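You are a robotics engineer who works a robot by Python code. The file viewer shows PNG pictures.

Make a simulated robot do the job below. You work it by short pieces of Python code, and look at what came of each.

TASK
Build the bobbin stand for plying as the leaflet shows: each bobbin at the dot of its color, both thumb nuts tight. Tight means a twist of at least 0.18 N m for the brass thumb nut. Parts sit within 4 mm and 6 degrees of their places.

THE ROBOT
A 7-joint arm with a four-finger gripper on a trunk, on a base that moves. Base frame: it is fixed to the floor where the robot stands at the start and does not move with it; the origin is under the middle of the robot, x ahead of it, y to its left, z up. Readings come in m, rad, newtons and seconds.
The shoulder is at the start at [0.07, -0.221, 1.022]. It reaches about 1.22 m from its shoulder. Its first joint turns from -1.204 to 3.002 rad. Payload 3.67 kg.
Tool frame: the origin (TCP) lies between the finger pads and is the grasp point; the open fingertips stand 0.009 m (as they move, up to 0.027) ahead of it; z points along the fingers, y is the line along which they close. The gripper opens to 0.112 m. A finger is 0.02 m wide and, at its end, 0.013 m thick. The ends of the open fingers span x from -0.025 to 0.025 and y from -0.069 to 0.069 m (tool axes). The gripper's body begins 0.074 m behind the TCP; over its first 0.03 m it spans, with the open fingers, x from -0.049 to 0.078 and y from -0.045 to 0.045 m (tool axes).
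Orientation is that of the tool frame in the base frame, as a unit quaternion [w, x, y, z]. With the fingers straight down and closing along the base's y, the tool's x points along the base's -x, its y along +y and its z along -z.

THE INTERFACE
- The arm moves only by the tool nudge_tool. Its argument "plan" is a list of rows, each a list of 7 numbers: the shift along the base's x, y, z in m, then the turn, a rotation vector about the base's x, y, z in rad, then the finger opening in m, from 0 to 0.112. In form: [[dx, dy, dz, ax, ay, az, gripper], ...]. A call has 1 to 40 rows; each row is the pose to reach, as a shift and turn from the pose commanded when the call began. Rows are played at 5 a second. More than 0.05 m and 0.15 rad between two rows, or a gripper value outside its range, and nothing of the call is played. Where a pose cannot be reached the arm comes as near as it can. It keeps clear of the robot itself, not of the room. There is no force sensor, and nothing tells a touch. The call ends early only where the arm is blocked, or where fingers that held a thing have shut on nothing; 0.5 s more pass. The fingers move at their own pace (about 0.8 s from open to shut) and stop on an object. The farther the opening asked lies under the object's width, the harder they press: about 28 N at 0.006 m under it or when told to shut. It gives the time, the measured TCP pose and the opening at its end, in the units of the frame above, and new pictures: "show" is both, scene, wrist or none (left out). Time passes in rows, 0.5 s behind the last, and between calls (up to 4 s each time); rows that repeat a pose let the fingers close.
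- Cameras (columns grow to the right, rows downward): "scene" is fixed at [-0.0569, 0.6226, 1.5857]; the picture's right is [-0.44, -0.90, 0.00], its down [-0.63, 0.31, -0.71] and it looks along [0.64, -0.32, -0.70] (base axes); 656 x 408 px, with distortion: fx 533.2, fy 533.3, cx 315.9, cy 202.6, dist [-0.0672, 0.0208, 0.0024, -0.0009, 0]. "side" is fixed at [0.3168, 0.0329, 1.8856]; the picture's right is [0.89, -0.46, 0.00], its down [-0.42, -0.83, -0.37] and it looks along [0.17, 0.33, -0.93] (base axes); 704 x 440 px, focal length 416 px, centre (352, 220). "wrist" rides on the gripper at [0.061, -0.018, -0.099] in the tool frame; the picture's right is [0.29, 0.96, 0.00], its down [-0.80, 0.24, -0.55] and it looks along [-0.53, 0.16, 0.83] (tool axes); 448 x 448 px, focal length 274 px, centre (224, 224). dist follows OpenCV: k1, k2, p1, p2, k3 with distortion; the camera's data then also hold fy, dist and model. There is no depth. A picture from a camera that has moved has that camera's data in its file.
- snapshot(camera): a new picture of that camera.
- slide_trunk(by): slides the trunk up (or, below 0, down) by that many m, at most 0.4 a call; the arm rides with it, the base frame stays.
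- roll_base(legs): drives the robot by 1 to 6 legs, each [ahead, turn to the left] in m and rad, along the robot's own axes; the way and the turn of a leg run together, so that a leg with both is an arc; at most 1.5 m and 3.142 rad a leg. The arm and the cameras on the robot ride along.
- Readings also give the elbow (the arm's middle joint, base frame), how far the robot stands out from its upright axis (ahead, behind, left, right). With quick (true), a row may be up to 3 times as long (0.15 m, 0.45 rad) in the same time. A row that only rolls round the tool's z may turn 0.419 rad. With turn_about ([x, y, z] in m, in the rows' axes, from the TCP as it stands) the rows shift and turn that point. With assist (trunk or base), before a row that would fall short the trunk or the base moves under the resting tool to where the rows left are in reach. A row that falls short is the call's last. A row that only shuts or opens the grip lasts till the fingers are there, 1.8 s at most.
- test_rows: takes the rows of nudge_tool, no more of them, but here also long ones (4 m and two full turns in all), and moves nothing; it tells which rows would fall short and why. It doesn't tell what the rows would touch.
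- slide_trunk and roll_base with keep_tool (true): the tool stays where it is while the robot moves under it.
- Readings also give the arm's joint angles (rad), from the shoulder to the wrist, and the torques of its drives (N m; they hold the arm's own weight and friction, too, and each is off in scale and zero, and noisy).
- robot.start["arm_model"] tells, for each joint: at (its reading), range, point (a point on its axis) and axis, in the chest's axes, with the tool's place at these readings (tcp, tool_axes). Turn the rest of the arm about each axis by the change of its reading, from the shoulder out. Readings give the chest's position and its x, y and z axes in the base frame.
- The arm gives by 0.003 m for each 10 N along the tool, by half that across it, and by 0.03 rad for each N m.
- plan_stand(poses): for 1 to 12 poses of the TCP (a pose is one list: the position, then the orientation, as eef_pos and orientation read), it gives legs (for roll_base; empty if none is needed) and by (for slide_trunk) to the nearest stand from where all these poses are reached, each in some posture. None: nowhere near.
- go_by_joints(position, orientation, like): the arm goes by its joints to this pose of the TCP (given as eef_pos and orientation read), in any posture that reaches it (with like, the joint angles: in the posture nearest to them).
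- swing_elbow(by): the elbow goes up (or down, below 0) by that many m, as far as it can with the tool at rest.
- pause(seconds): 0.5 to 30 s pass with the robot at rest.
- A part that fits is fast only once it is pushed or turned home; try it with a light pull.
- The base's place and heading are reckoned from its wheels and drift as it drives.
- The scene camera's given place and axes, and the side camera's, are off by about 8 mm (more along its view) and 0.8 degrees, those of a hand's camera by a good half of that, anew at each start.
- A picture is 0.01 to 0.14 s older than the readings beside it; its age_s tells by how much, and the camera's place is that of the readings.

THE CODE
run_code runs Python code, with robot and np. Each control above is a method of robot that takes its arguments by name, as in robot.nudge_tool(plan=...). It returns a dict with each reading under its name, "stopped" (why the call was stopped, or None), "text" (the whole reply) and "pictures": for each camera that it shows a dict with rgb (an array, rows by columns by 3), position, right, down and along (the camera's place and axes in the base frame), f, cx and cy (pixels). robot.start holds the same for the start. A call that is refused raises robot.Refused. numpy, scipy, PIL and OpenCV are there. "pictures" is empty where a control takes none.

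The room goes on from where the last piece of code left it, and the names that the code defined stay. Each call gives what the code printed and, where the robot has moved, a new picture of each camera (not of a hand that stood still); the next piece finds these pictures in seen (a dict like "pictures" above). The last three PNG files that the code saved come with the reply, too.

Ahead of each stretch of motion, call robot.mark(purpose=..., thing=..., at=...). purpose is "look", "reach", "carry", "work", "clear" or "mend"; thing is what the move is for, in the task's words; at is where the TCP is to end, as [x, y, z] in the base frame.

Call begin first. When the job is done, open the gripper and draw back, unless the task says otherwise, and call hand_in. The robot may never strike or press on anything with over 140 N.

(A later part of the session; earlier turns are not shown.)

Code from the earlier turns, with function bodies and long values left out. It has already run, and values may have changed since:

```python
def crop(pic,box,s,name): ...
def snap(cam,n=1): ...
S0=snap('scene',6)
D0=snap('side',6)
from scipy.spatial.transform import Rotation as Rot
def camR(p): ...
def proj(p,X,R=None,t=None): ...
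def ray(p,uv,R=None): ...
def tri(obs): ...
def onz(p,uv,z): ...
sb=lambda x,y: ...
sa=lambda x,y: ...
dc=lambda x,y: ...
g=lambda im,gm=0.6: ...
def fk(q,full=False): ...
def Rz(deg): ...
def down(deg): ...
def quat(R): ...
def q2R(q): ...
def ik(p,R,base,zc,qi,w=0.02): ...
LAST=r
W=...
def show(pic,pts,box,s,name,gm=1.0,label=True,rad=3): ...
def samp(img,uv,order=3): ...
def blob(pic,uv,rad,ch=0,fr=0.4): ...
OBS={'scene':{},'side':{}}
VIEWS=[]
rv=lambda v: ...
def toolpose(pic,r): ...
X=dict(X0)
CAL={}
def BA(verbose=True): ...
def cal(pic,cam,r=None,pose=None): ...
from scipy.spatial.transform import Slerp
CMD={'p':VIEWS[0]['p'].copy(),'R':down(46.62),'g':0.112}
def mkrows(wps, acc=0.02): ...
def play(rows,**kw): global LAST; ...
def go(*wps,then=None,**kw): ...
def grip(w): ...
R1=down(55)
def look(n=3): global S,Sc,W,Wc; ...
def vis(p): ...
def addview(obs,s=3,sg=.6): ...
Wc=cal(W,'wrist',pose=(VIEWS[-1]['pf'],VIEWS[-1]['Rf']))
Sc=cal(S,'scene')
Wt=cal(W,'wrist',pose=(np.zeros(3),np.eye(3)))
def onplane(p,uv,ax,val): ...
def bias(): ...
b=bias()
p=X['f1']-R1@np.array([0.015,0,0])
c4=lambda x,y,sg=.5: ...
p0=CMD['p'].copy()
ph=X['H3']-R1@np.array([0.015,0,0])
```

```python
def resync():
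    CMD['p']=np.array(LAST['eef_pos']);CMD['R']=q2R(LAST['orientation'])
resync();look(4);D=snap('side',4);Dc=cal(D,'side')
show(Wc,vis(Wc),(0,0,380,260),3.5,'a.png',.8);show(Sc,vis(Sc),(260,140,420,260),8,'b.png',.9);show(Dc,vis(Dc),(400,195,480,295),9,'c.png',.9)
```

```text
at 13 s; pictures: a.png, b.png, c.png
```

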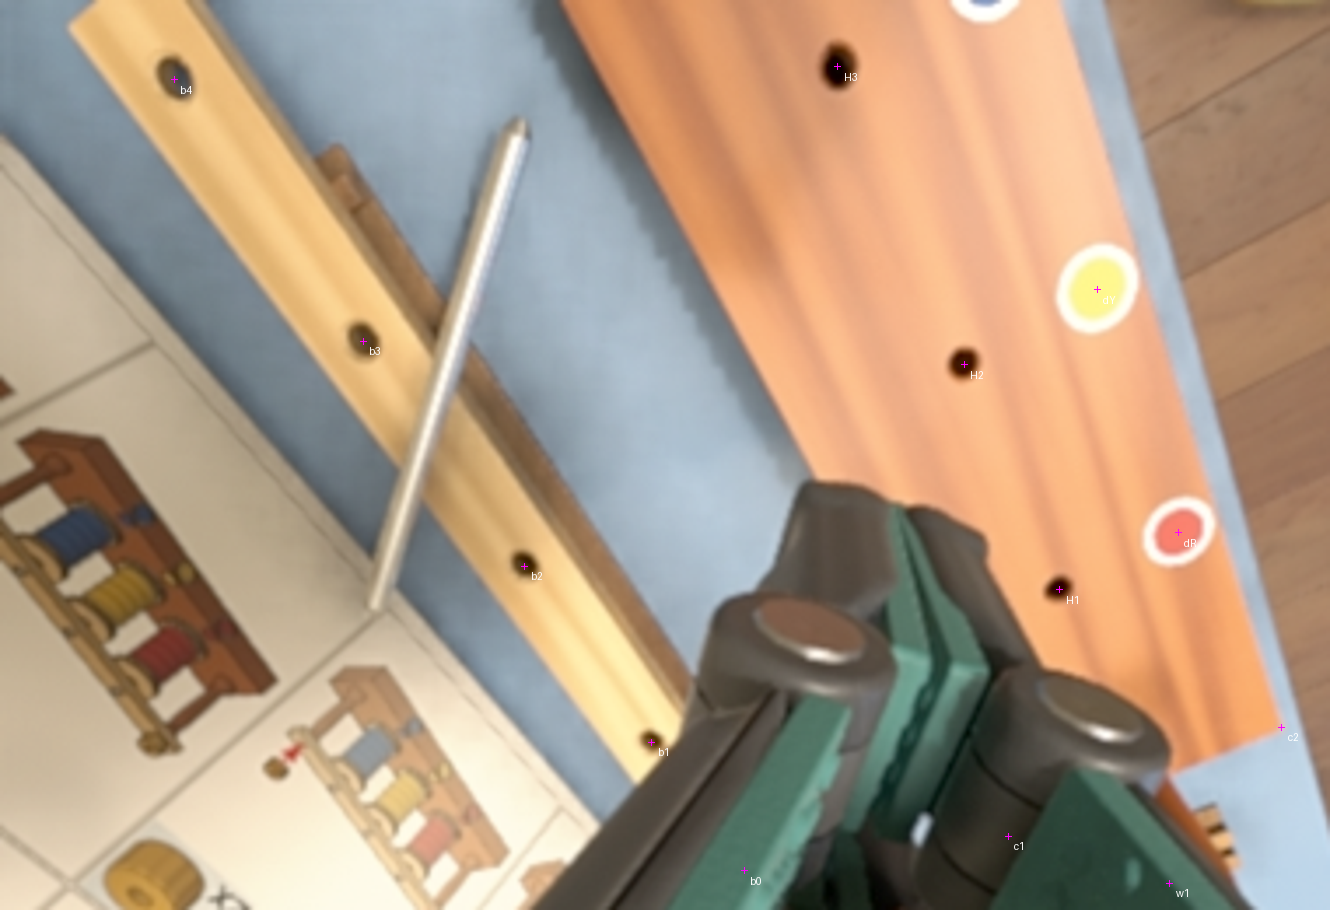

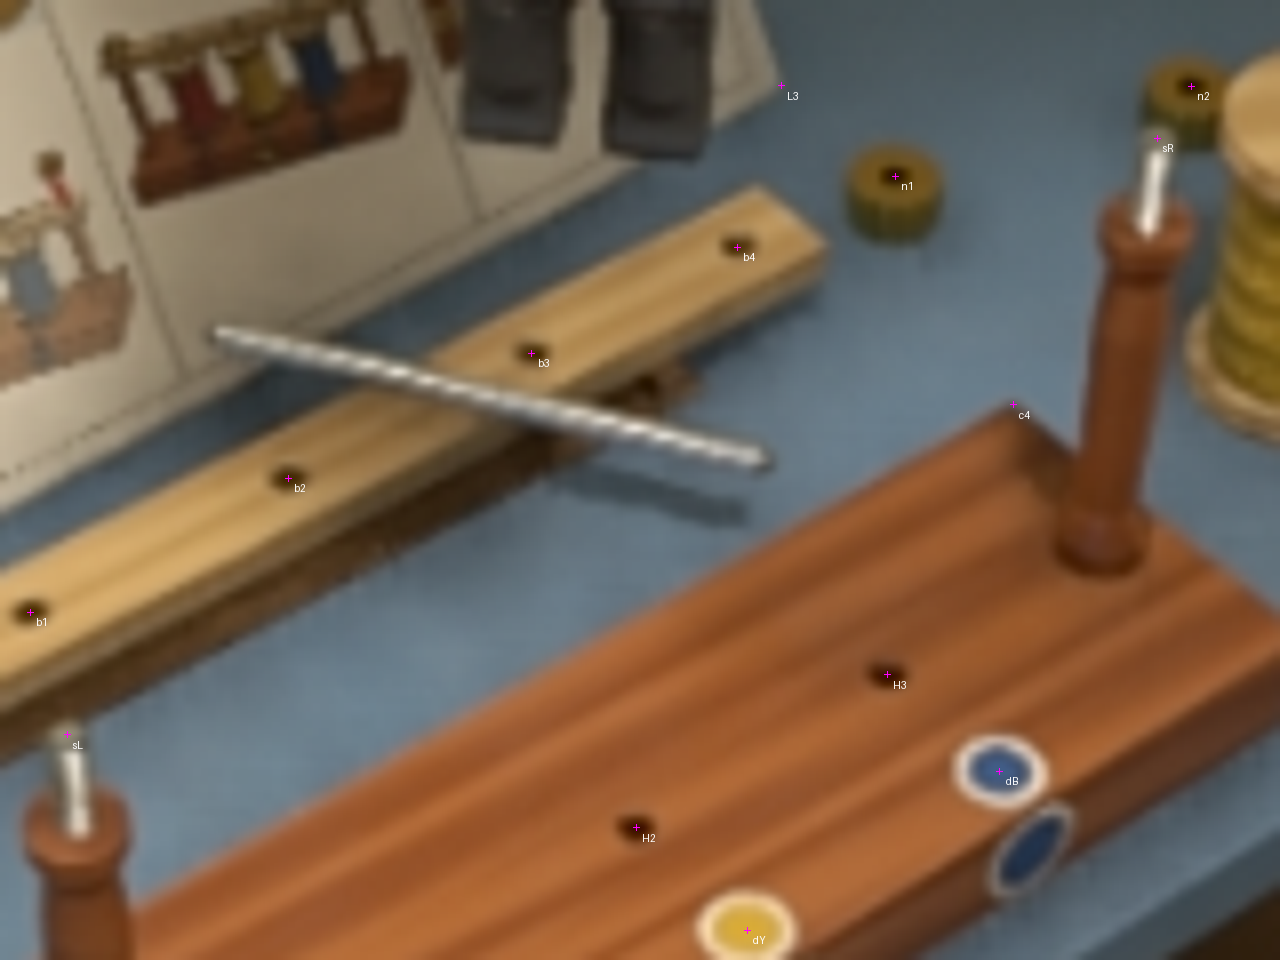

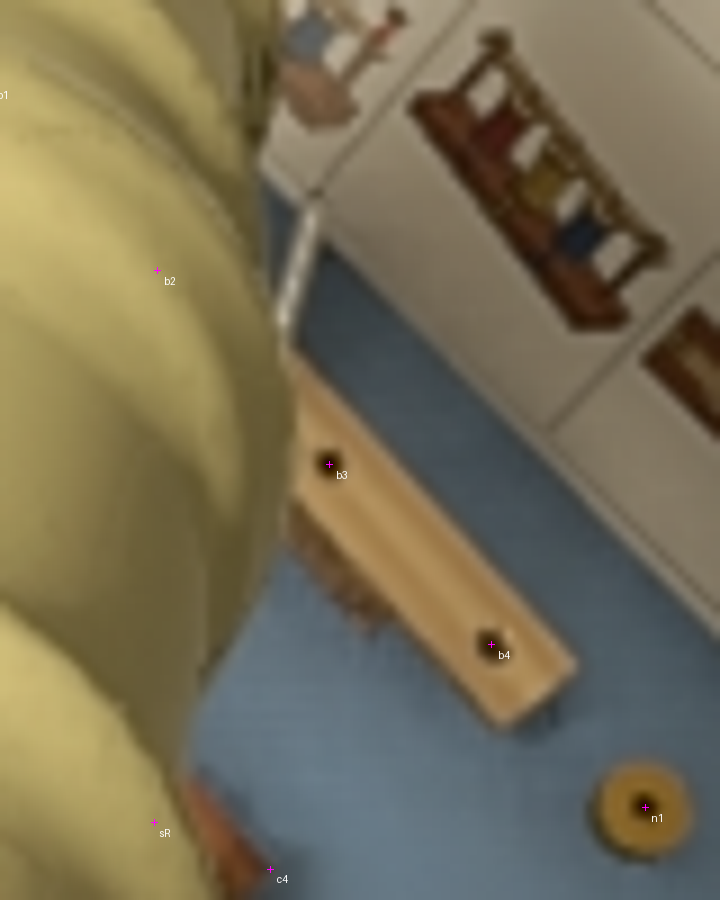

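```python
RADS={'H':.0047,'b':.0052,'d':.0078}
def auto(keys,pic=None,pc=None):
    pic=W if pic is None else pic;pc=Wc if pc is None else pc;o={}
    for k in keys:
        uv=proj(pc,X[k]);dep=(X[k]-pc['position'])@pc['along'];rad=RADS.get(k[0],.0045)*pc['f']/dep
        ch=2 if k in('dY','dR') else 0
        u2=blob(pic,uv,rad,ch);o[k]=(*u2,.25);print(k,np.round(u2-uv,1),end='; ')
    print();return o
addview(auto(['H1','H2','H3','dY','dR','b1','b2','b3','b4']),s=1);BA()
def recal():
    global Wc,Sc,Wt
    Wc=cal(W,'wrist',pose=(VIEWS[-1]['pf'],VIEWS[-1]['Rf']));Sc=cal(S,'scene');Wt=cal(W,'wrist',pose=(np.zeros(3),np.eye(3)))
recal();Dc=cal(D,'side')
EA,r1=tri([(Wc,np.array((521,119))/3.5),(Sc,(260+774/8,140+461/8))])
EB,r2=tri([(Wc,np.array((374,610))/3.5),(Sc,(260+208/8,140+329/8)),(Dc,(400+317/9,195+199/9))])
print(EA,r1,EB,r2,np.linalg.norm(EA-EB),np.degrees(np.arctan2(*(EB-EA)[[1,0]])))
for k in ['H1','H2','H3','b2','b3','sR','t2','f2','t3','f3']:print(k,X[k],CAL['sd'][k])
```

```text
H1 [-0.2 -0.3]; H2 [-0.2 -0.4]; H3 [0.  0.1]; dY [ 0.  -0.3]; dR [ 0.  -0.2]; b1 [ 0.1 -0.4]; b2 [ 0.1 -0.5]; b3 [ 0.1 -0.2]; b4 [ 0.4 -0.4]; 
cost 24.896087744256352 n 171
scene [ 0.007  -0.006  -0.0037  0.0034 -0.001  -0.0024] side [ 0.0005 -0.0016 -0.0027  0.0003  0.0015 -0.0048]
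he [-0.0052 -0.0058  0.0048  0.0057 -0.0021 -0.0026] +- [0.0008 0.0005 0.0015 0.0026 0.0026 0.0016] pads [-0.0002  0.0002  0.0005 -0.0003]
rms {'scene': 0.22, 'side': 0.24, 'he': 0.22, 0: 0.21, 1: 0.52, 2: 0.27, 3: 0.25, 4: 0.06}
[0.6062 0.2002 0.8314] [array([-0.0163,  0.1092]), array([0.0414, 0.0064])] [0.7152 0.3071 0.8308] [array([-0.345,  0.007]), array([0.4071, 0.2903]), array([ 0.0047, -0.3341])] 0.152628730118044 44.465131001434976
H1 [0.4957 0.3674 0.8357] [0.0007 0.0009 0.0018]
H2 [0.5111 0.291  0.8357] [0.0007 0.0009 0.0018]
H3 [0.5264 0.2148 0.8359] [0.0007 0.0009 0.0018]
b2 [0.6616 0.3099 0.8251] [0.0008 0.0009 0.0018]
b3 [0.6754 0.2334 0.8252] [0.0008 0.0009 0.0018]
sR [0.5395 0.1469 0.9672] [0.0016 0.0015 0.0024]
t2 [0.6886 0.6157 0.9586] [0.0005 0.0008 0.0024]
f2 [0.6841 0.6185 0.8403] [0.0006 0.0009 0.002 ]
t3 [0.6918 0.5652 0.9593] [0.0013 0.0014 0.0022]
f3 [0.6938 0.5696 0.8403] [0.0013 0.0013 0.002 ]
at 13 s; pictures: none, as the robot has not moved
```

```python
print('top in hand at grasp',onplane(Wt,(253.5,195.75),1,0.0))
ZT=0.801
def cyl(c,r,z0,z1,n=16):
    a=np.linspace(0,2*np.pi,n,endpoint=False);return np.array([[c[0]+r*np.cos(t),c[1]+r*np.sin(t),z] for t in a for z in np.linspace(z0,z1,max(2,int((z1-z0)/.006)))])
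def quad(a,b,c,d,n=60,m=40):
    return np.array([(a*(1-s)+b*s)*(1-t)+(d*(1-s)+c*s)*t for s in np.linspace(0,1,n) for t in np.linspace(0,1,m)])
vb=X['b0']-X['b4'];vb/=np.linalg.norm(vb);ub=np.array([vb[1],-vb[0],0])
OB={'leaf':quad(X['L1'],X['L2'],X['L3'],X['L4']),'stand':quad(*[np.r_[X[k][:2],.836] for k in('c1','c4','c3','c2')],80,20),
'bar':quad(X['b0']+.016*vb+.013*ub,X['b4']-.016*vb+.013*ub,X['b4']-.016*vb-.013*ub,X['b0']+.016*vb-.013*ub,120,5)}
for k in('sL','sR'):OB[k]=np.r_[cyl(X[k],.013,.836,.943),cyl(X[k],.004,.943,.968)]
for k in 'YGBR':OB[k]=cyl(X[k],.028,ZT,.889)
for k in('t2','t3'):OB[k]=cyl(X[k],.005,.84,.96)
BOX=lambda w:{'fing':([-.025,-w/2-.014,-.02],[.025,w/2+.014,.027]),'knuck':([-.03,-max(.035,w/2+.022),-.074],[.03,max(.035,w/2+.022),-.015]),'body':([-.049,-.047,-.17],[.045,.047,-.074]),'cam':([.04,-.045,-.135],[.088,.005,-.078]),'wrist':([-.048,-.048,-.27],[.048,.048,-.17])}
def clear(p,R,w,skip=()):
    out=[]
    for k,Q in OB.items():
        if k in skip: continue
        L=(Q-p)@R
        for nm,(lo,hi) in BOX(w).items():
            out.append((round(float(np.linalg.norm(np.maximum(0,np.maximum(np.array(lo)-L,L-np.array(hi))),axis=1).min()),4),k,nm))
    return sorted(out)[:4]
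dS=(EB-EA);dS[2]=0;dS/=np.linalg.norm(dS)
Rp=down(44.5);pp=EA+dS*.026;pp[2]=.830+.011
print(pp,clear(pp,Rp,.02))
def horiz(psi):
    z=np.array([np.cos(np.radians(psi)),np.sin(np.radians(psi)),0]);x=np.array([0,0,1.]);return np.array([x,np.cross(z,x),z]).T
BASE=(0,0,46.6)
for H in('H1','H2'):
  for psi in(135,150):
    R=horiz(psi);p=X[H]+[0,0,-.03]-R@np.array([-.125,0,.011]);print(H,psi,p,clear(p,R,.03))
    q=np.array(LAST['joint angles']);sl=Slerp([0,1],Rot.from_matrix([Rp,R]))
    for t in np.linspace(0,1,9):
        q,e,el,d=ik((pp+[0,0,.15])*(1-t)+(p+[0,0,.08])*t,sl(t).as_matrix(),BASE,1.101,q)
        if t in(0,.5,1):print('  ',np.round(q,2),round(e,4),np.round(el,2),round(d,2))
```

```text
top in hand at grasp [ 0.0146  0.     -0.0057]
[0.6248 0.2184 0.841 ] [(0.0054, 'bar', 'fing'), (0.0106, 'sR', 'cam'), (0.0118, 'stand', 'fing'), (0.0201, 'stand', 'knuck')]
H1 135 [0.5035 0.3597 0.9307] [(0.0301, 'sL', 'fing'), (0.0457, 'stand', 'body'), (0.0475, 'stand', 'wrist'), (0.05, 'leaf', 'wrist')]
   [ 2.8   0.06 -0.15  2.16 -0.   -0.63 -0.12] 0.0 [0.38 0.03 1.58] 0.54
   [ 2.6   0.18 -0.15  1.97  0.61 -1.25  0.08] 0.0 [0.48 0.05 1.52] 0.61
   [ 2.43  0.24 -0.11  2.12  1.34 -1.53  0.3 ] 0.0 [0.55 0.07 1.46] 0.55
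H1 150 [0.5052 0.3619 0.9307] [(0.0083, 'leaf', 'wrist'), (0.025, 'sL', 'fing'), (0.0457, 'stand', 'body'), (0.0565, 'bar', 'body')]
   [ 2.8   0.06 -0.15  2.16 -0.   -0.63 -0.12] 0.0 [0.38 0.03 1.58] 0.54
   [ 2.57  0.15 -0.13  1.91  0.51 -1.32  0.09] 0.0 [0.48 0.07 1.51] 0.64
   [ 2.38  0.2  -0.09  1.98  1.14 -1.65  0.37] 0.0 [0.55 0.1  1.44] 0.61
H2 135 [0.5188 0.2833 0.9307] [(0.0218, 'sR', 'body'), (0.0329, 'sR', 'cam'), (0.0374, 'Y', 'wrist'), (0.0452, 'sR', 'knuck')]
   [ 2.8   0.06 -0.15  2.16 -0.   -0.63 -0.12] 0.0 [0.38 0.03 1.58] 0.54
   [ 2.63  0.21 -0.21  2.    0.57 -1.25  0.05] 0.0 [0.49 0.02 1.53] 0.6
   [ 2.48  0.32 -0.23  2.18  1.21 -1.56  0.26] 0.0 [0.56 0.02 1.47] 0.53
H2 150 [0.5206 0.2855 0.9307] [(0.0098, 'leaf', 'wrist'), (0.0457, 'stand', 'body'), (0.0507, 'sR', 'body'), (0.0565, 'bar', 'body')]
   [ 2.8   0.06 -0.15  2.16 -0.   -0.63 -0.12] 0.0 [0.38 0.03 1.58] 0.54
   [ 2.6   0.18 -0.18  1.95  0.47 -1.32  0.06] 0.0 [0.48 0.04 1.52] 0.62
   [ 2.42  0.28 -0.19  2.05  1.02 -1.68  0.32] 0.0 [0.56 0.06 1.45] 0.58
at 13 s; pictures: none, as the robot has not moved
```

```python
robot.mark(purpose="mend",thing="fallen spindle",at=list(map(float,pp)))
go(dict(p=pp+[0,0,.11],R=Rp,g=.022,r=.05),dict(p=pp+[0,0,.05],v=.03))
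X_=dict(EA=EA,EB=EB)
look();show(Wc,{**vis(Wc),**{k:proj(Wc,v) for k,v in X_.items()}},(0,0,448,448),3,'a.png',.8);show(Sc,vis(Sc),(270,80,430,240),6,'b.png',.8)
```

```text
7 rows t 14.6 pos [0.6239, 0.2199, 0.8912] err mm [-0.9  1.5  0.2] mrad [-4.8 -4.1 -1.5] w 0.0215 
   q [2.618, 0.052, -0.145, 2.187, 0.054, -0.429, -0.164] tau [30.81, -2.72, -2.32, -7.13, -0.1, 0.17, 0.28] chest 1.1013
at 15 s; pictures: scene, wrist, side, a.png, b.png
```

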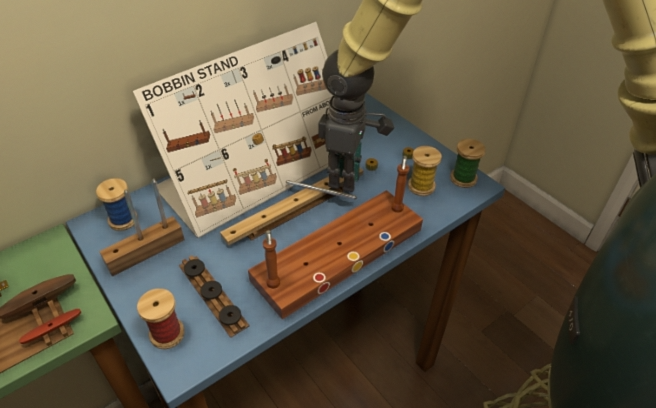

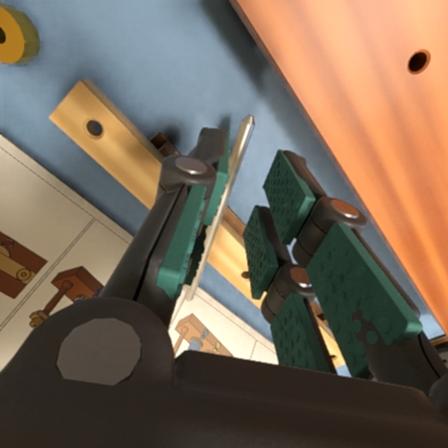

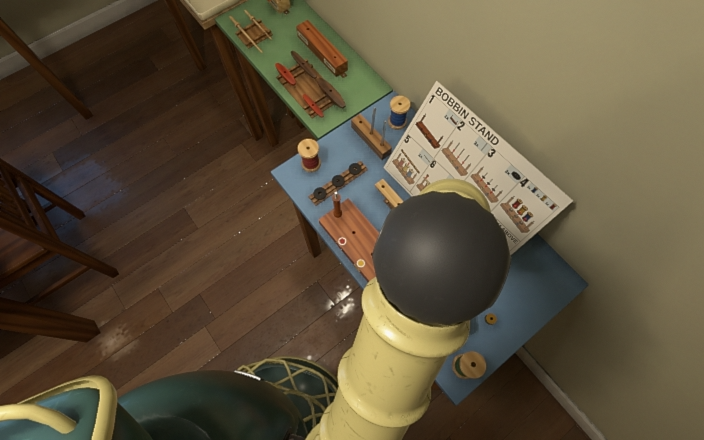

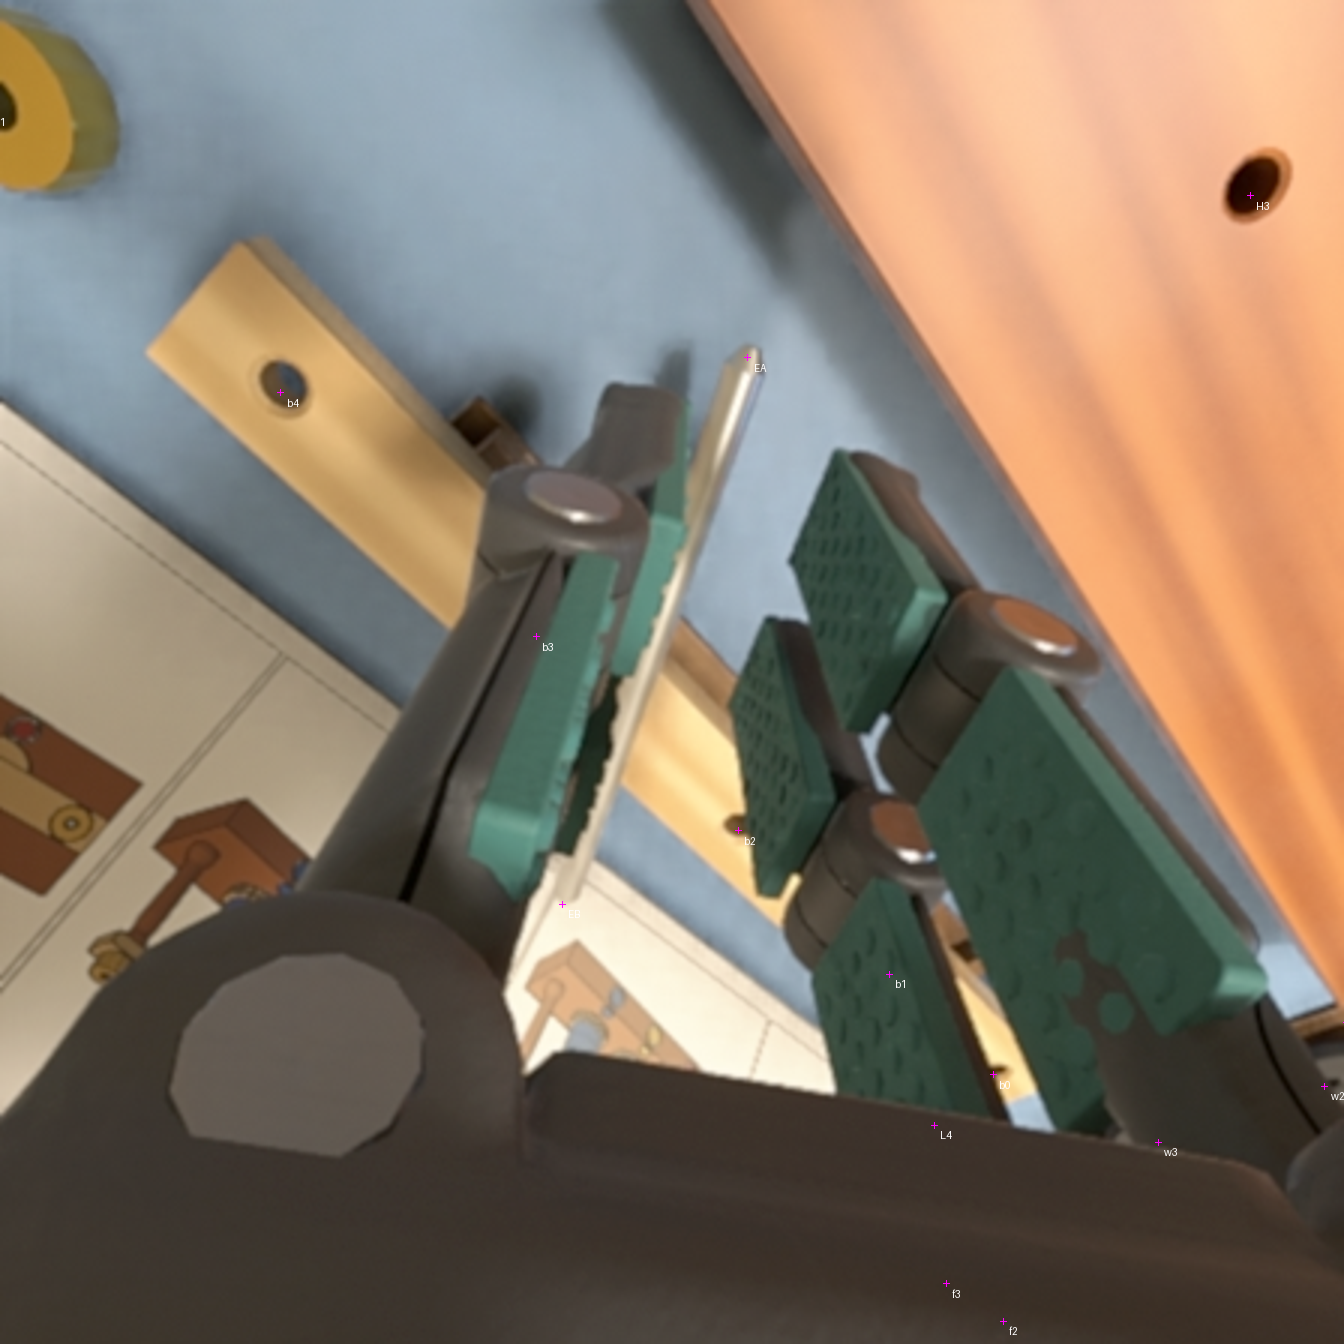

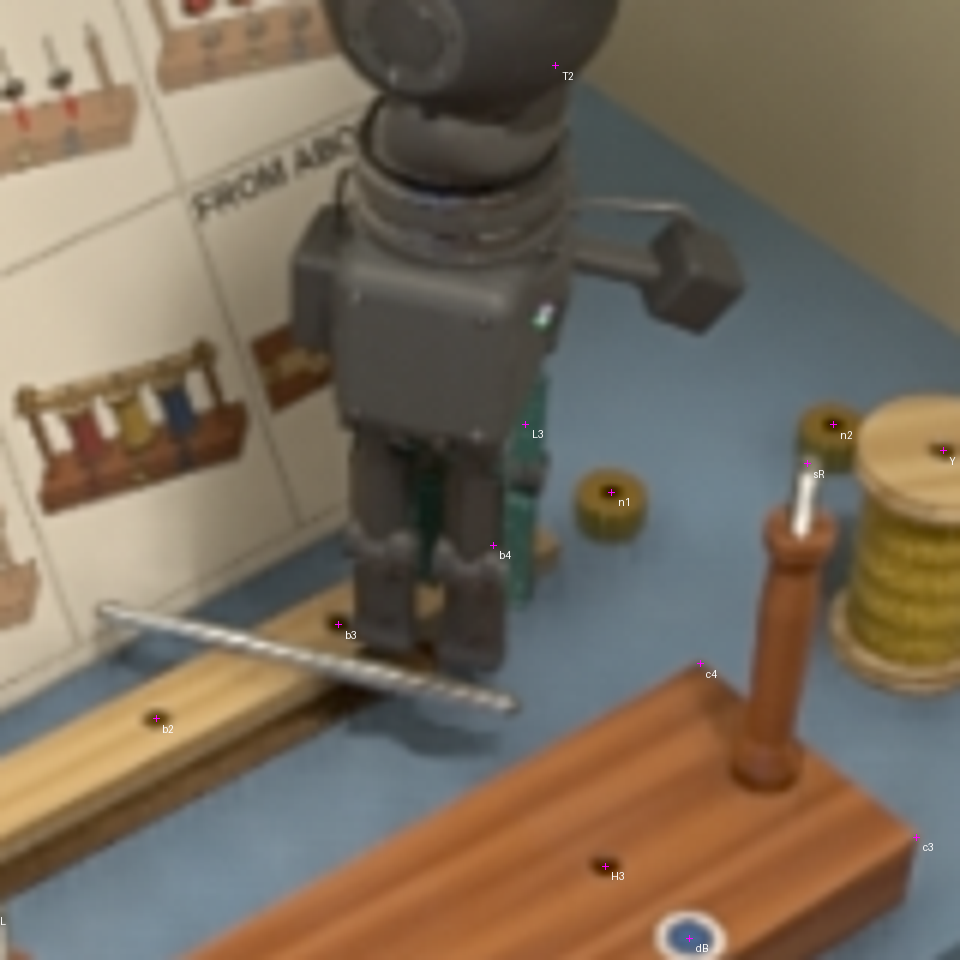

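```python
X['EA']=EA;X['EB']=EB
VIEWS[4]['obs'].update(EA=(np.array((521,119))/3.5,.6),EB=(np.array((374,610))/3.5,.6))
OBS['scene'].update(EA=(np.array((260+772/8,140+460.5/8)),.4),EB=(np.array((260+209/8,140+329/8)),.4))
addview({'H3':(1257,185,.3),'b4':(281,386,.5),'b2':(739,826,.7),'b0':(997,1071,.7),'EA':(752,348),'EB':(565,902,1.)});BA();recal()
EA,EB=X['EA'],X['EB'];b=bias();v=VIEWS[-1]
print(EA,EB,np.linalg.norm(EA-EB),b,v['Rf'].T@(EA-v['pf']),v['Rf'].T@(EB-v['pf']))
dS=(EB-EA);dS[2]=0;dS/=np.linalg.norm(dS);pp2=EA+dS*.026;pp2[2]=(EA[2]+EB[2])/2+.011
print(pp2-pp);assert np.linalg.norm(pp2-pp)<.004
go(dict(p=pp2-b,v=.02),then=0.0)
look();show(Wc,vis(Wc),(0,0,448,448),2.5,'a.png',.8);show(Sc,vis(Sc),(270,80,430,240),6,'b.png',.8)
```

```text
cost 28.913669431332167 n 185
scene [ 0.007  -0.0051 -0.0028  0.0032  0.0002 -0.0035] side [ 0.0005 -0.0015 -0.0016 -0.0002  0.0026 -0.0059]
he [-0.0055 -0.0058  0.0049  0.0051 -0.0002 -0.0016] +- [0.0007 0.0004 0.0015 0.0022 0.0022 0.0015] pads [-0.0003  0.0002  0.0003 -0.0002]
rms {'scene': 0.23, 'side': 0.24, 'he': 0.22, 0: 0.22, 1: 0.52, 2: 0.29, 3: 0.22, 4: 0.11, 5: 0.2}
[0.6054 0.1997 0.8309] [0.7145 0.3069 0.8304] 0.15292780505175174 [ 0.0001  0.002  -0.0005] [ 0.0285 -0.0008  0.0596] [-0.1245 -0.0007  0.0602]
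[-0.0008 -0.0005  0.0007]
5 rows t 16.4 pos [0.6239, 0.2155, 0.8409] err mm [ 0.  -0.4 -1.3] mrad [-5.6 -2.3 -1.5] w 0.0071 
   q [2.525, 0.072, -0.14, 2.189, 0.052, -0.335, -0.168] tau [34.67, -2.77, -2.56, -5.6, 0.03, -0.1, 0.41] chest 1.1013
at 16 s; pictures: scene, wrist, side, a.png, b.png
```

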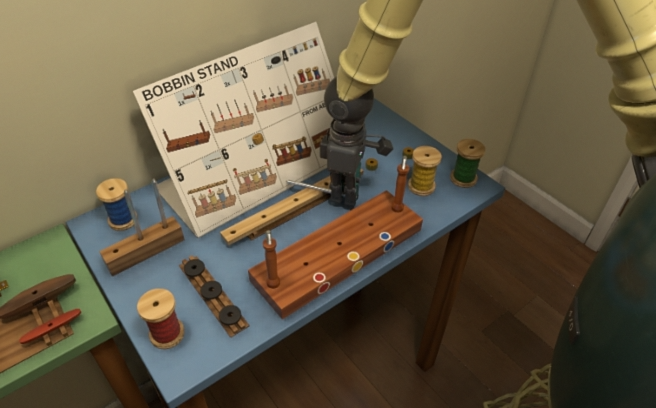

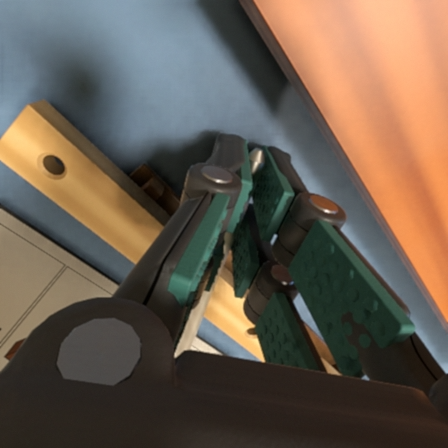

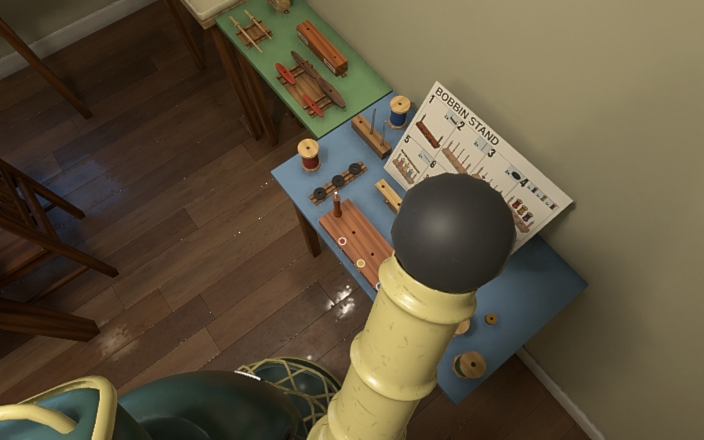

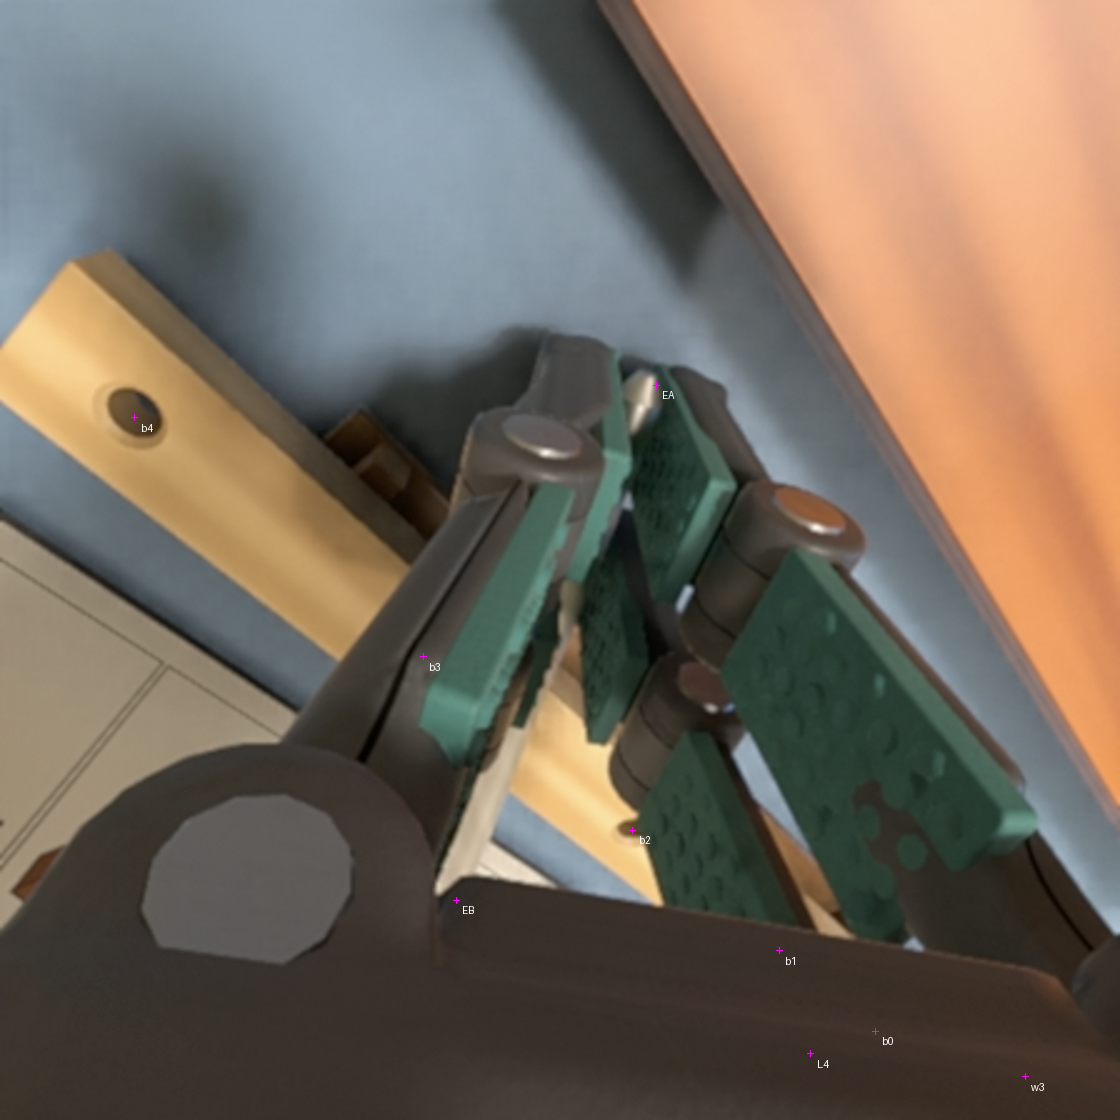

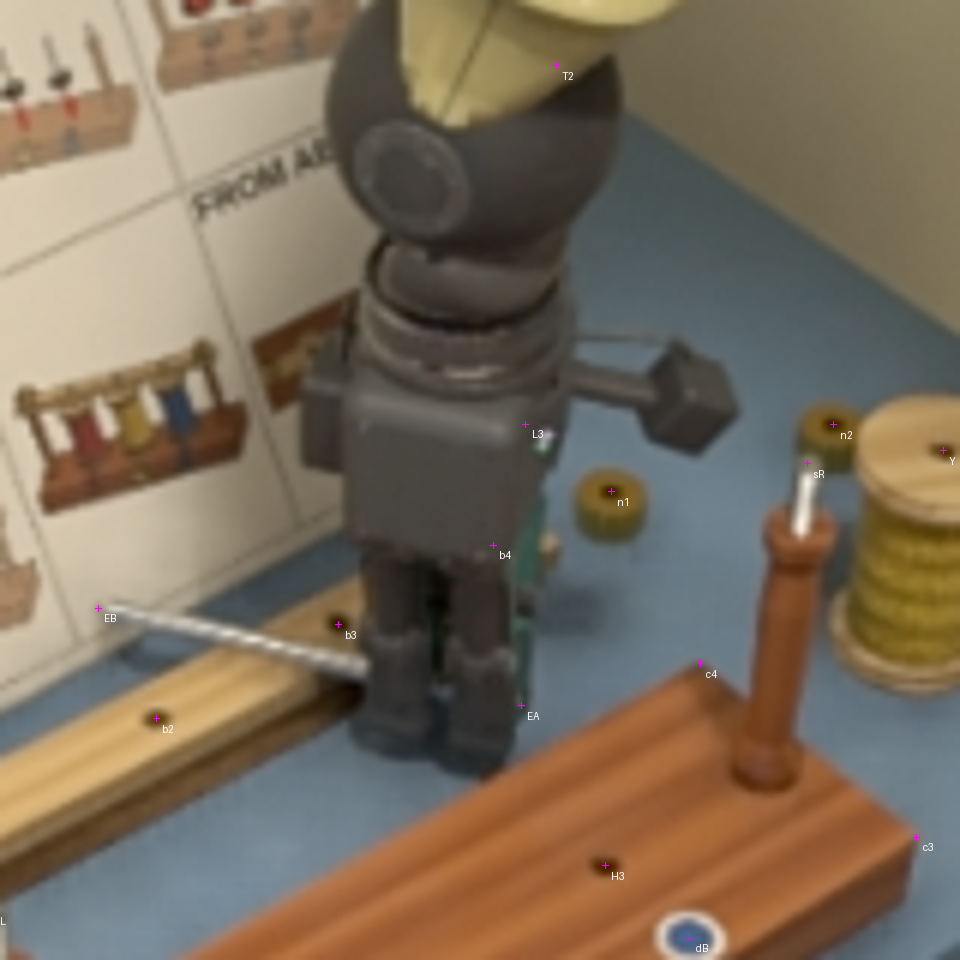

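```python
WG=W
tipT=np.array([-.1245,0,.010]);topT=np.array([.0275,0,.010])
Rh=horiz(132);ph=X['H1']+[0,0,.014]-Rh@tipT
BOX0=BOX
BOX=lambda w:{**BOX0(w),'box':([-.065,-.03,-.17],[0,.03,-.095])}
def check(rows,held=None,skip=(),every=1):
    for i,r in enumerate(rows):
        if i%every and i<len(rows)-1: continue
        p=CMD['p']+r[:3];R=rv(r[3:6])@CMD['R'];s=''
        if held is not None:
            Q=p+np.linspace(held[0],held[1],20)@R.T
            s=min((round(float(np.linalg.norm(O[:,None]-Q[None],axis=2).min()),3),k) for k,O in OB.items() if k not in skip)
        print(i,np.round(p,3),clear(p,R,max(r[6],.008),skip)[:2],s)
p0=CMD['p'].copy()
wps=[dict(p=p0+[0,0,.12],v=.03,r=.05),dict(p=ph+[0,0,.035],R=Rh,v=.04,r=.025),dict(p=ph,v=.02)]
rows=mkrows(wps);check(rows,(tipT,topT),every=2);print(robot.test_rows(plan=rows)['text'])
```

```text
0 [0.624 0.216 0.855] [(0.0084, 'sR', 'cam'), (0.0105, 'bar', 'fing')] (0.02, 'bar')
2 [0.624 0.216 0.912] [(0.028, 'sR', 'cam'), (0.051, 'stand', 'fing')] (0.054, 'leaf')
4 [0.614 0.227 0.956] [(0.0705, 'sR', 'fing'), (0.0709, 'sR', 'cam')] (0.069, 'sR')
6 [0.606 0.237 0.966] [(0.0668, 'sR', 'fing'), (0.0757, 'sR', 'knuck')] (0.075, 'sR')
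8 [0.594 0.251 0.974] [(0.072, 'sR', 'fing'), (0.0754, 'sR', 'knuck')] (0.081, 'leaf')
10 [0.581 0.267 0.979] [(0.0822, 'sR', 'knuck'), (0.0883, 'sR', 'fing')] (0.086, 'bar')
12 [0.567 0.283 0.984] [(0.0954, 'sR', 'knuck'), (0.1071, 'stand', 'fing')] (0.074, 'bar')
14 [0.554 0.299 0.989] [(0.1028, 'leaf', 'wrist'), (0.1096, 'sR', 'body')] (0.068, 'bar')
16 [0.54  0.314 0.994] [(0.0851, 'leaf', 'wrist'), (0.0968, 'sL', 'fing')] (0.061, 'stand')
18 [0.527 0.33  0.999] [(0.0782, 'sL', 'fing'), (0.0788, 'leaf', 'wrist')] (0.044, 'stand')
20 [0.514 0.346 1.004] [(0.0615, 'sL', 'fing'), (0.0815, 'sR', 'body')] (0.044, 'stand')
22 [0.505 0.356 1.003] [(0.0486, 'sL', 'fing'), (0.0546, 'sR', 'wrist')] (0.042, 'stand')
24 [0.502 0.36  0.974] [(0.0338, 'sL', 'fing'), (0.0535, 'sR', 'wrist')] (0.013, 'stand')
every row is in reach
at 16 s; pictures: scene, wrist, side
```

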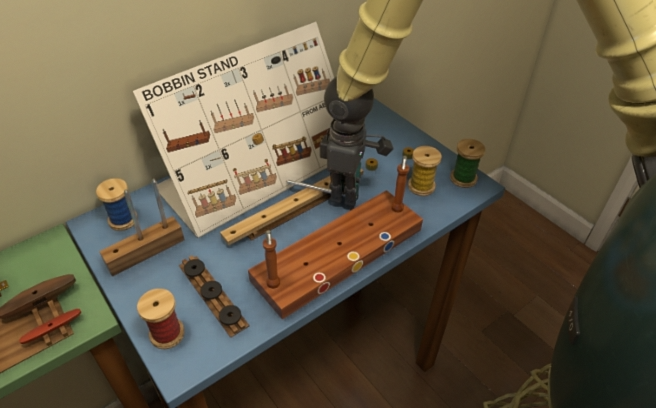

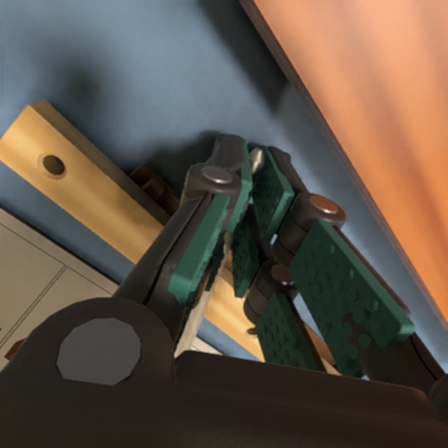

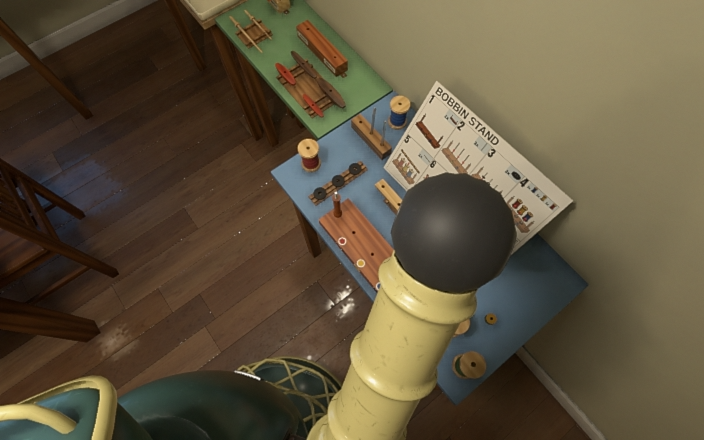

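```python
robot.mark(purpose="carry",thing="spindle",at=list(map(float,ph)))
play(rows)
look(4);D=snap('side',4);Dc=cal(D,'side');pt,Rt=toolpose(W,LAST)
def toolpts(p,pts,pose=None):
    pt,Rt=toolpose(W,LAST) if pose is None else pose
    return {k:proj(p,pt+np.asarray(v)@Rt.T) for k,v in pts.items()}
H_={'tip':tipT,'top':topT}
show(Wc,{**vis(Wc),**toolpts(Wc,H_)},(0,0,448,448),2.5,'a.png',.8);show(Sc,{**vis(Sc),**toolpts(Sc,H_)},(255,180,355,290),9,'b.png',.8);show(Dc,{**vis(Dc),**toolpts(Dc,H_)},(315,180,415,280),9,'c.png',.8)
```

```text
25 rows t 21.9 pos [0.5003, 0.3587, 0.9721] err mm [-1.5 -1.2 -1.6] mrad [-1.4  3.7  1.6] w 0.0071 
   q [2.353, 0.588, 0.126, 2.135, 1.187, -1.152, 0.323] tau [35.16, -11.19, 8.18, -1.69, 0.46, -1.7, 0.46] chest 1.1012
at 22 s; pictures: scene, wrist, side, a.png, b.png, c.png
```

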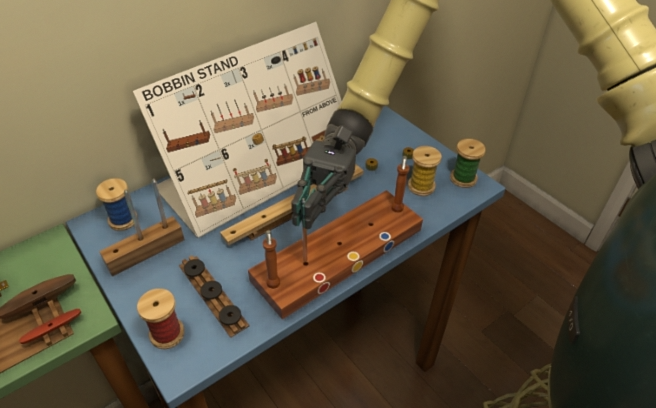

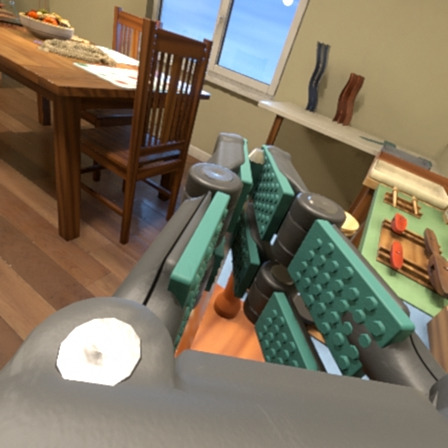

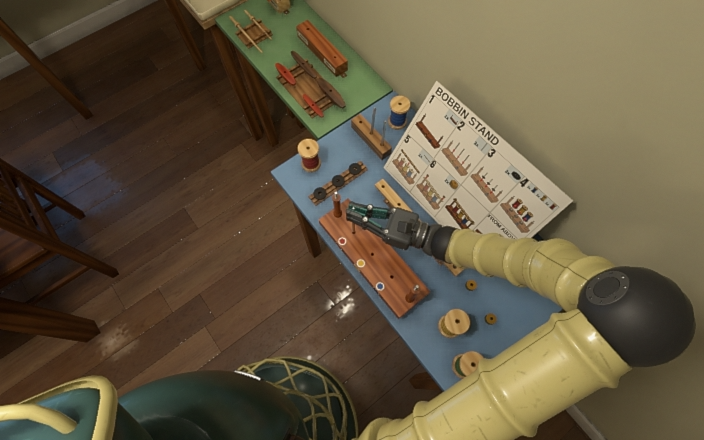

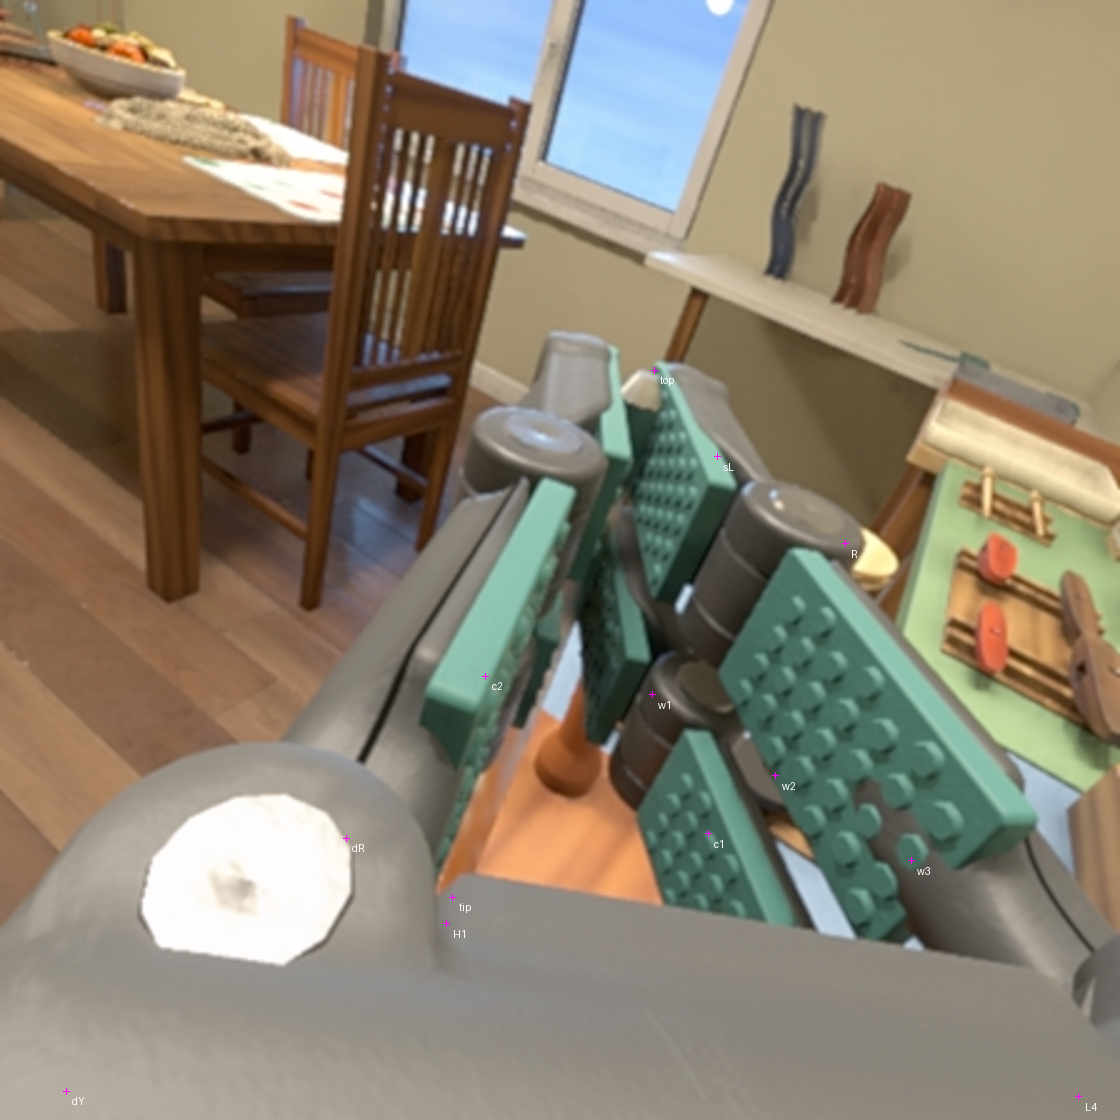

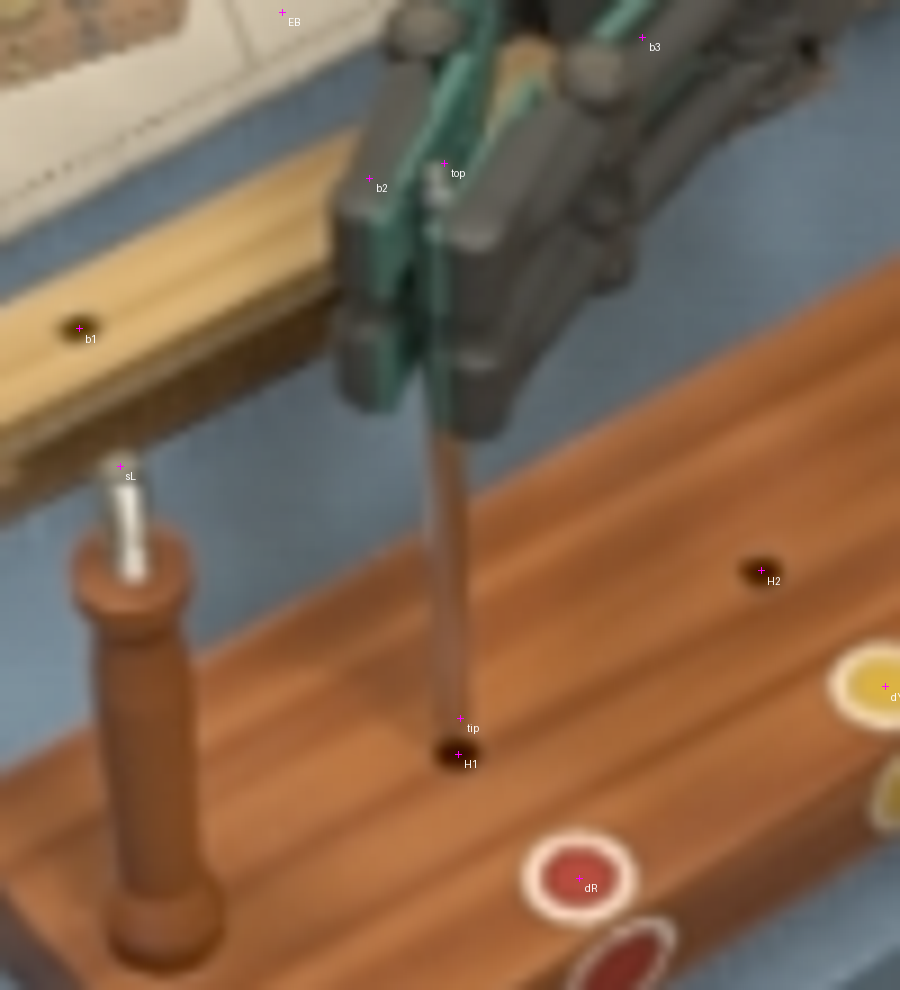

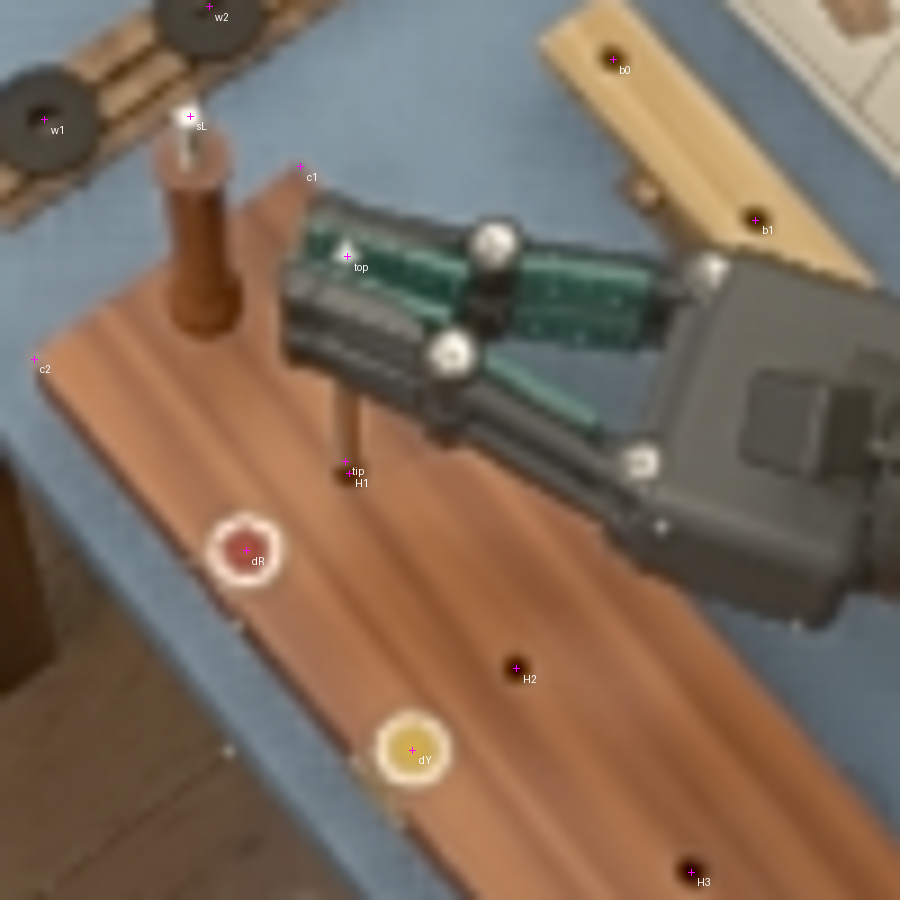

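```python
def rowcent(pic,ref,v,u0,hw=5):
    a=pic['rgb'][v,u0-hw:u0+hw+1].astype(float);b=ref['rgb'][v,u0-hw:u0+hw+1].astype(float)
    return np.round(a[:,0]/b[:,0],2),np.round(a[:,2]/b[:,2],2)
for v in(240,245,250,255,258,260): print(v,*rowcent(S,S0,v,304))
for v in(225,227,229): print(v,*rowcent(D,D0,v,353,4))
def line2(obs):
    N=[];d=[]
    for p,(a,b) in obs:
        n=np.cross(ray(p,a),ray(p,b));n/=np.linalg.norm(n);N.append(n);d.append(n@p['position'])
    N=np.array(N);d=np.array(d)
    return lambda z:np.r_[np.linalg.lstsq(N[:,:2],d-N[:,2]*z,rcond=None)[0],z]
L=line2([(Sc,((255+434/9,180+168/9),(255+449/9,180+690/9))),(Dc,((315+347/9,180+248/9),(315+347/9,180+440/9)))])
print(L(.836)-X['H1'],L(1.0)-L(.85),L(1.0)-(pt+Rt@topT),L(.848)-(pt+Rt@tipT))
print(tri([(Sc,(255+434/9,180+168/9)),(Dc,(315+347/9,180+248/9))]))
```

```text
240 [0.72 0.74 0.71 0.72 0.67 0.66 0.63 0.68 0.81 0.87 0.89] [0.66 0.7  0.84 1.22 1.23 1.1  0.79 0.69 0.89 0.88 0.88]
245 [0.74 0.74 0.73 0.7  0.66 0.65 0.6  0.62 0.85 0.95 0.96] [0.74 0.74 0.78 0.88 0.89 0.87 0.64 0.52 1.   1.04 0.98]
250 [0.8  0.81 0.81 0.79 0.77 0.79 0.81 0.82 0.9  0.97 0.97] [0.78 0.83 0.86 0.97 1.14 1.24 1.22 1.09 1.15 1.06 0.97]
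255 [0.79 0.79 0.79 0.77 0.73 0.72 0.74 0.73 0.87 0.95 0.97] [0.78 0.78 0.83 0.93 0.98 1.   0.98 0.81 0.98 1.04 0.98]
258 [0.78 0.77 0.77 0.74 0.66 0.64 0.66 0.68 0.82 0.94 0.95] [0.74 0.75 0.78 0.8  0.71 0.75 0.81 0.68 0.89 1.06 0.96]
260 [0.81 0.78 0.78 0.76 0.69 0.64 0.64 0.67 0.83 0.93 0.92] [0.76 0.73 0.78 0.78 0.72 0.65 0.68 0.61 0.9  1.   0.94]
225 [0.96 0.98 0.95 0.7  0.59 0.59 0.91 0.85 0.74] [0.97 1.04 1.14 0.71 0.51 0.45 1.16 1.11 0.97]
227 [0.97 0.96 0.95 0.73 0.61 0.6  0.92 0.87 0.85] [0.97 1.01 1.14 0.79 0.53 0.4  1.1  0.91 0.91]
229 [0.97 0.97 0.95 0.78 0.6  0.56 0.85 0.85 0.85] [0.98 1.02 1.11 0.86 0.51 0.36 0.99 0.93 0.89]
[0.0001 0.0016 0.0008] [-0.0001  0.0002  0.15  ] [0.0007 0.0018 0.0004] [0.0013 0.0018 0.0004]
(array([0.4952, 0.3695, 0.9989]), [array([-0.2269, -0.1318]), array([-0.0569,  0.1682])])
at 22 s; pictures: none, as the robot has not moved
```

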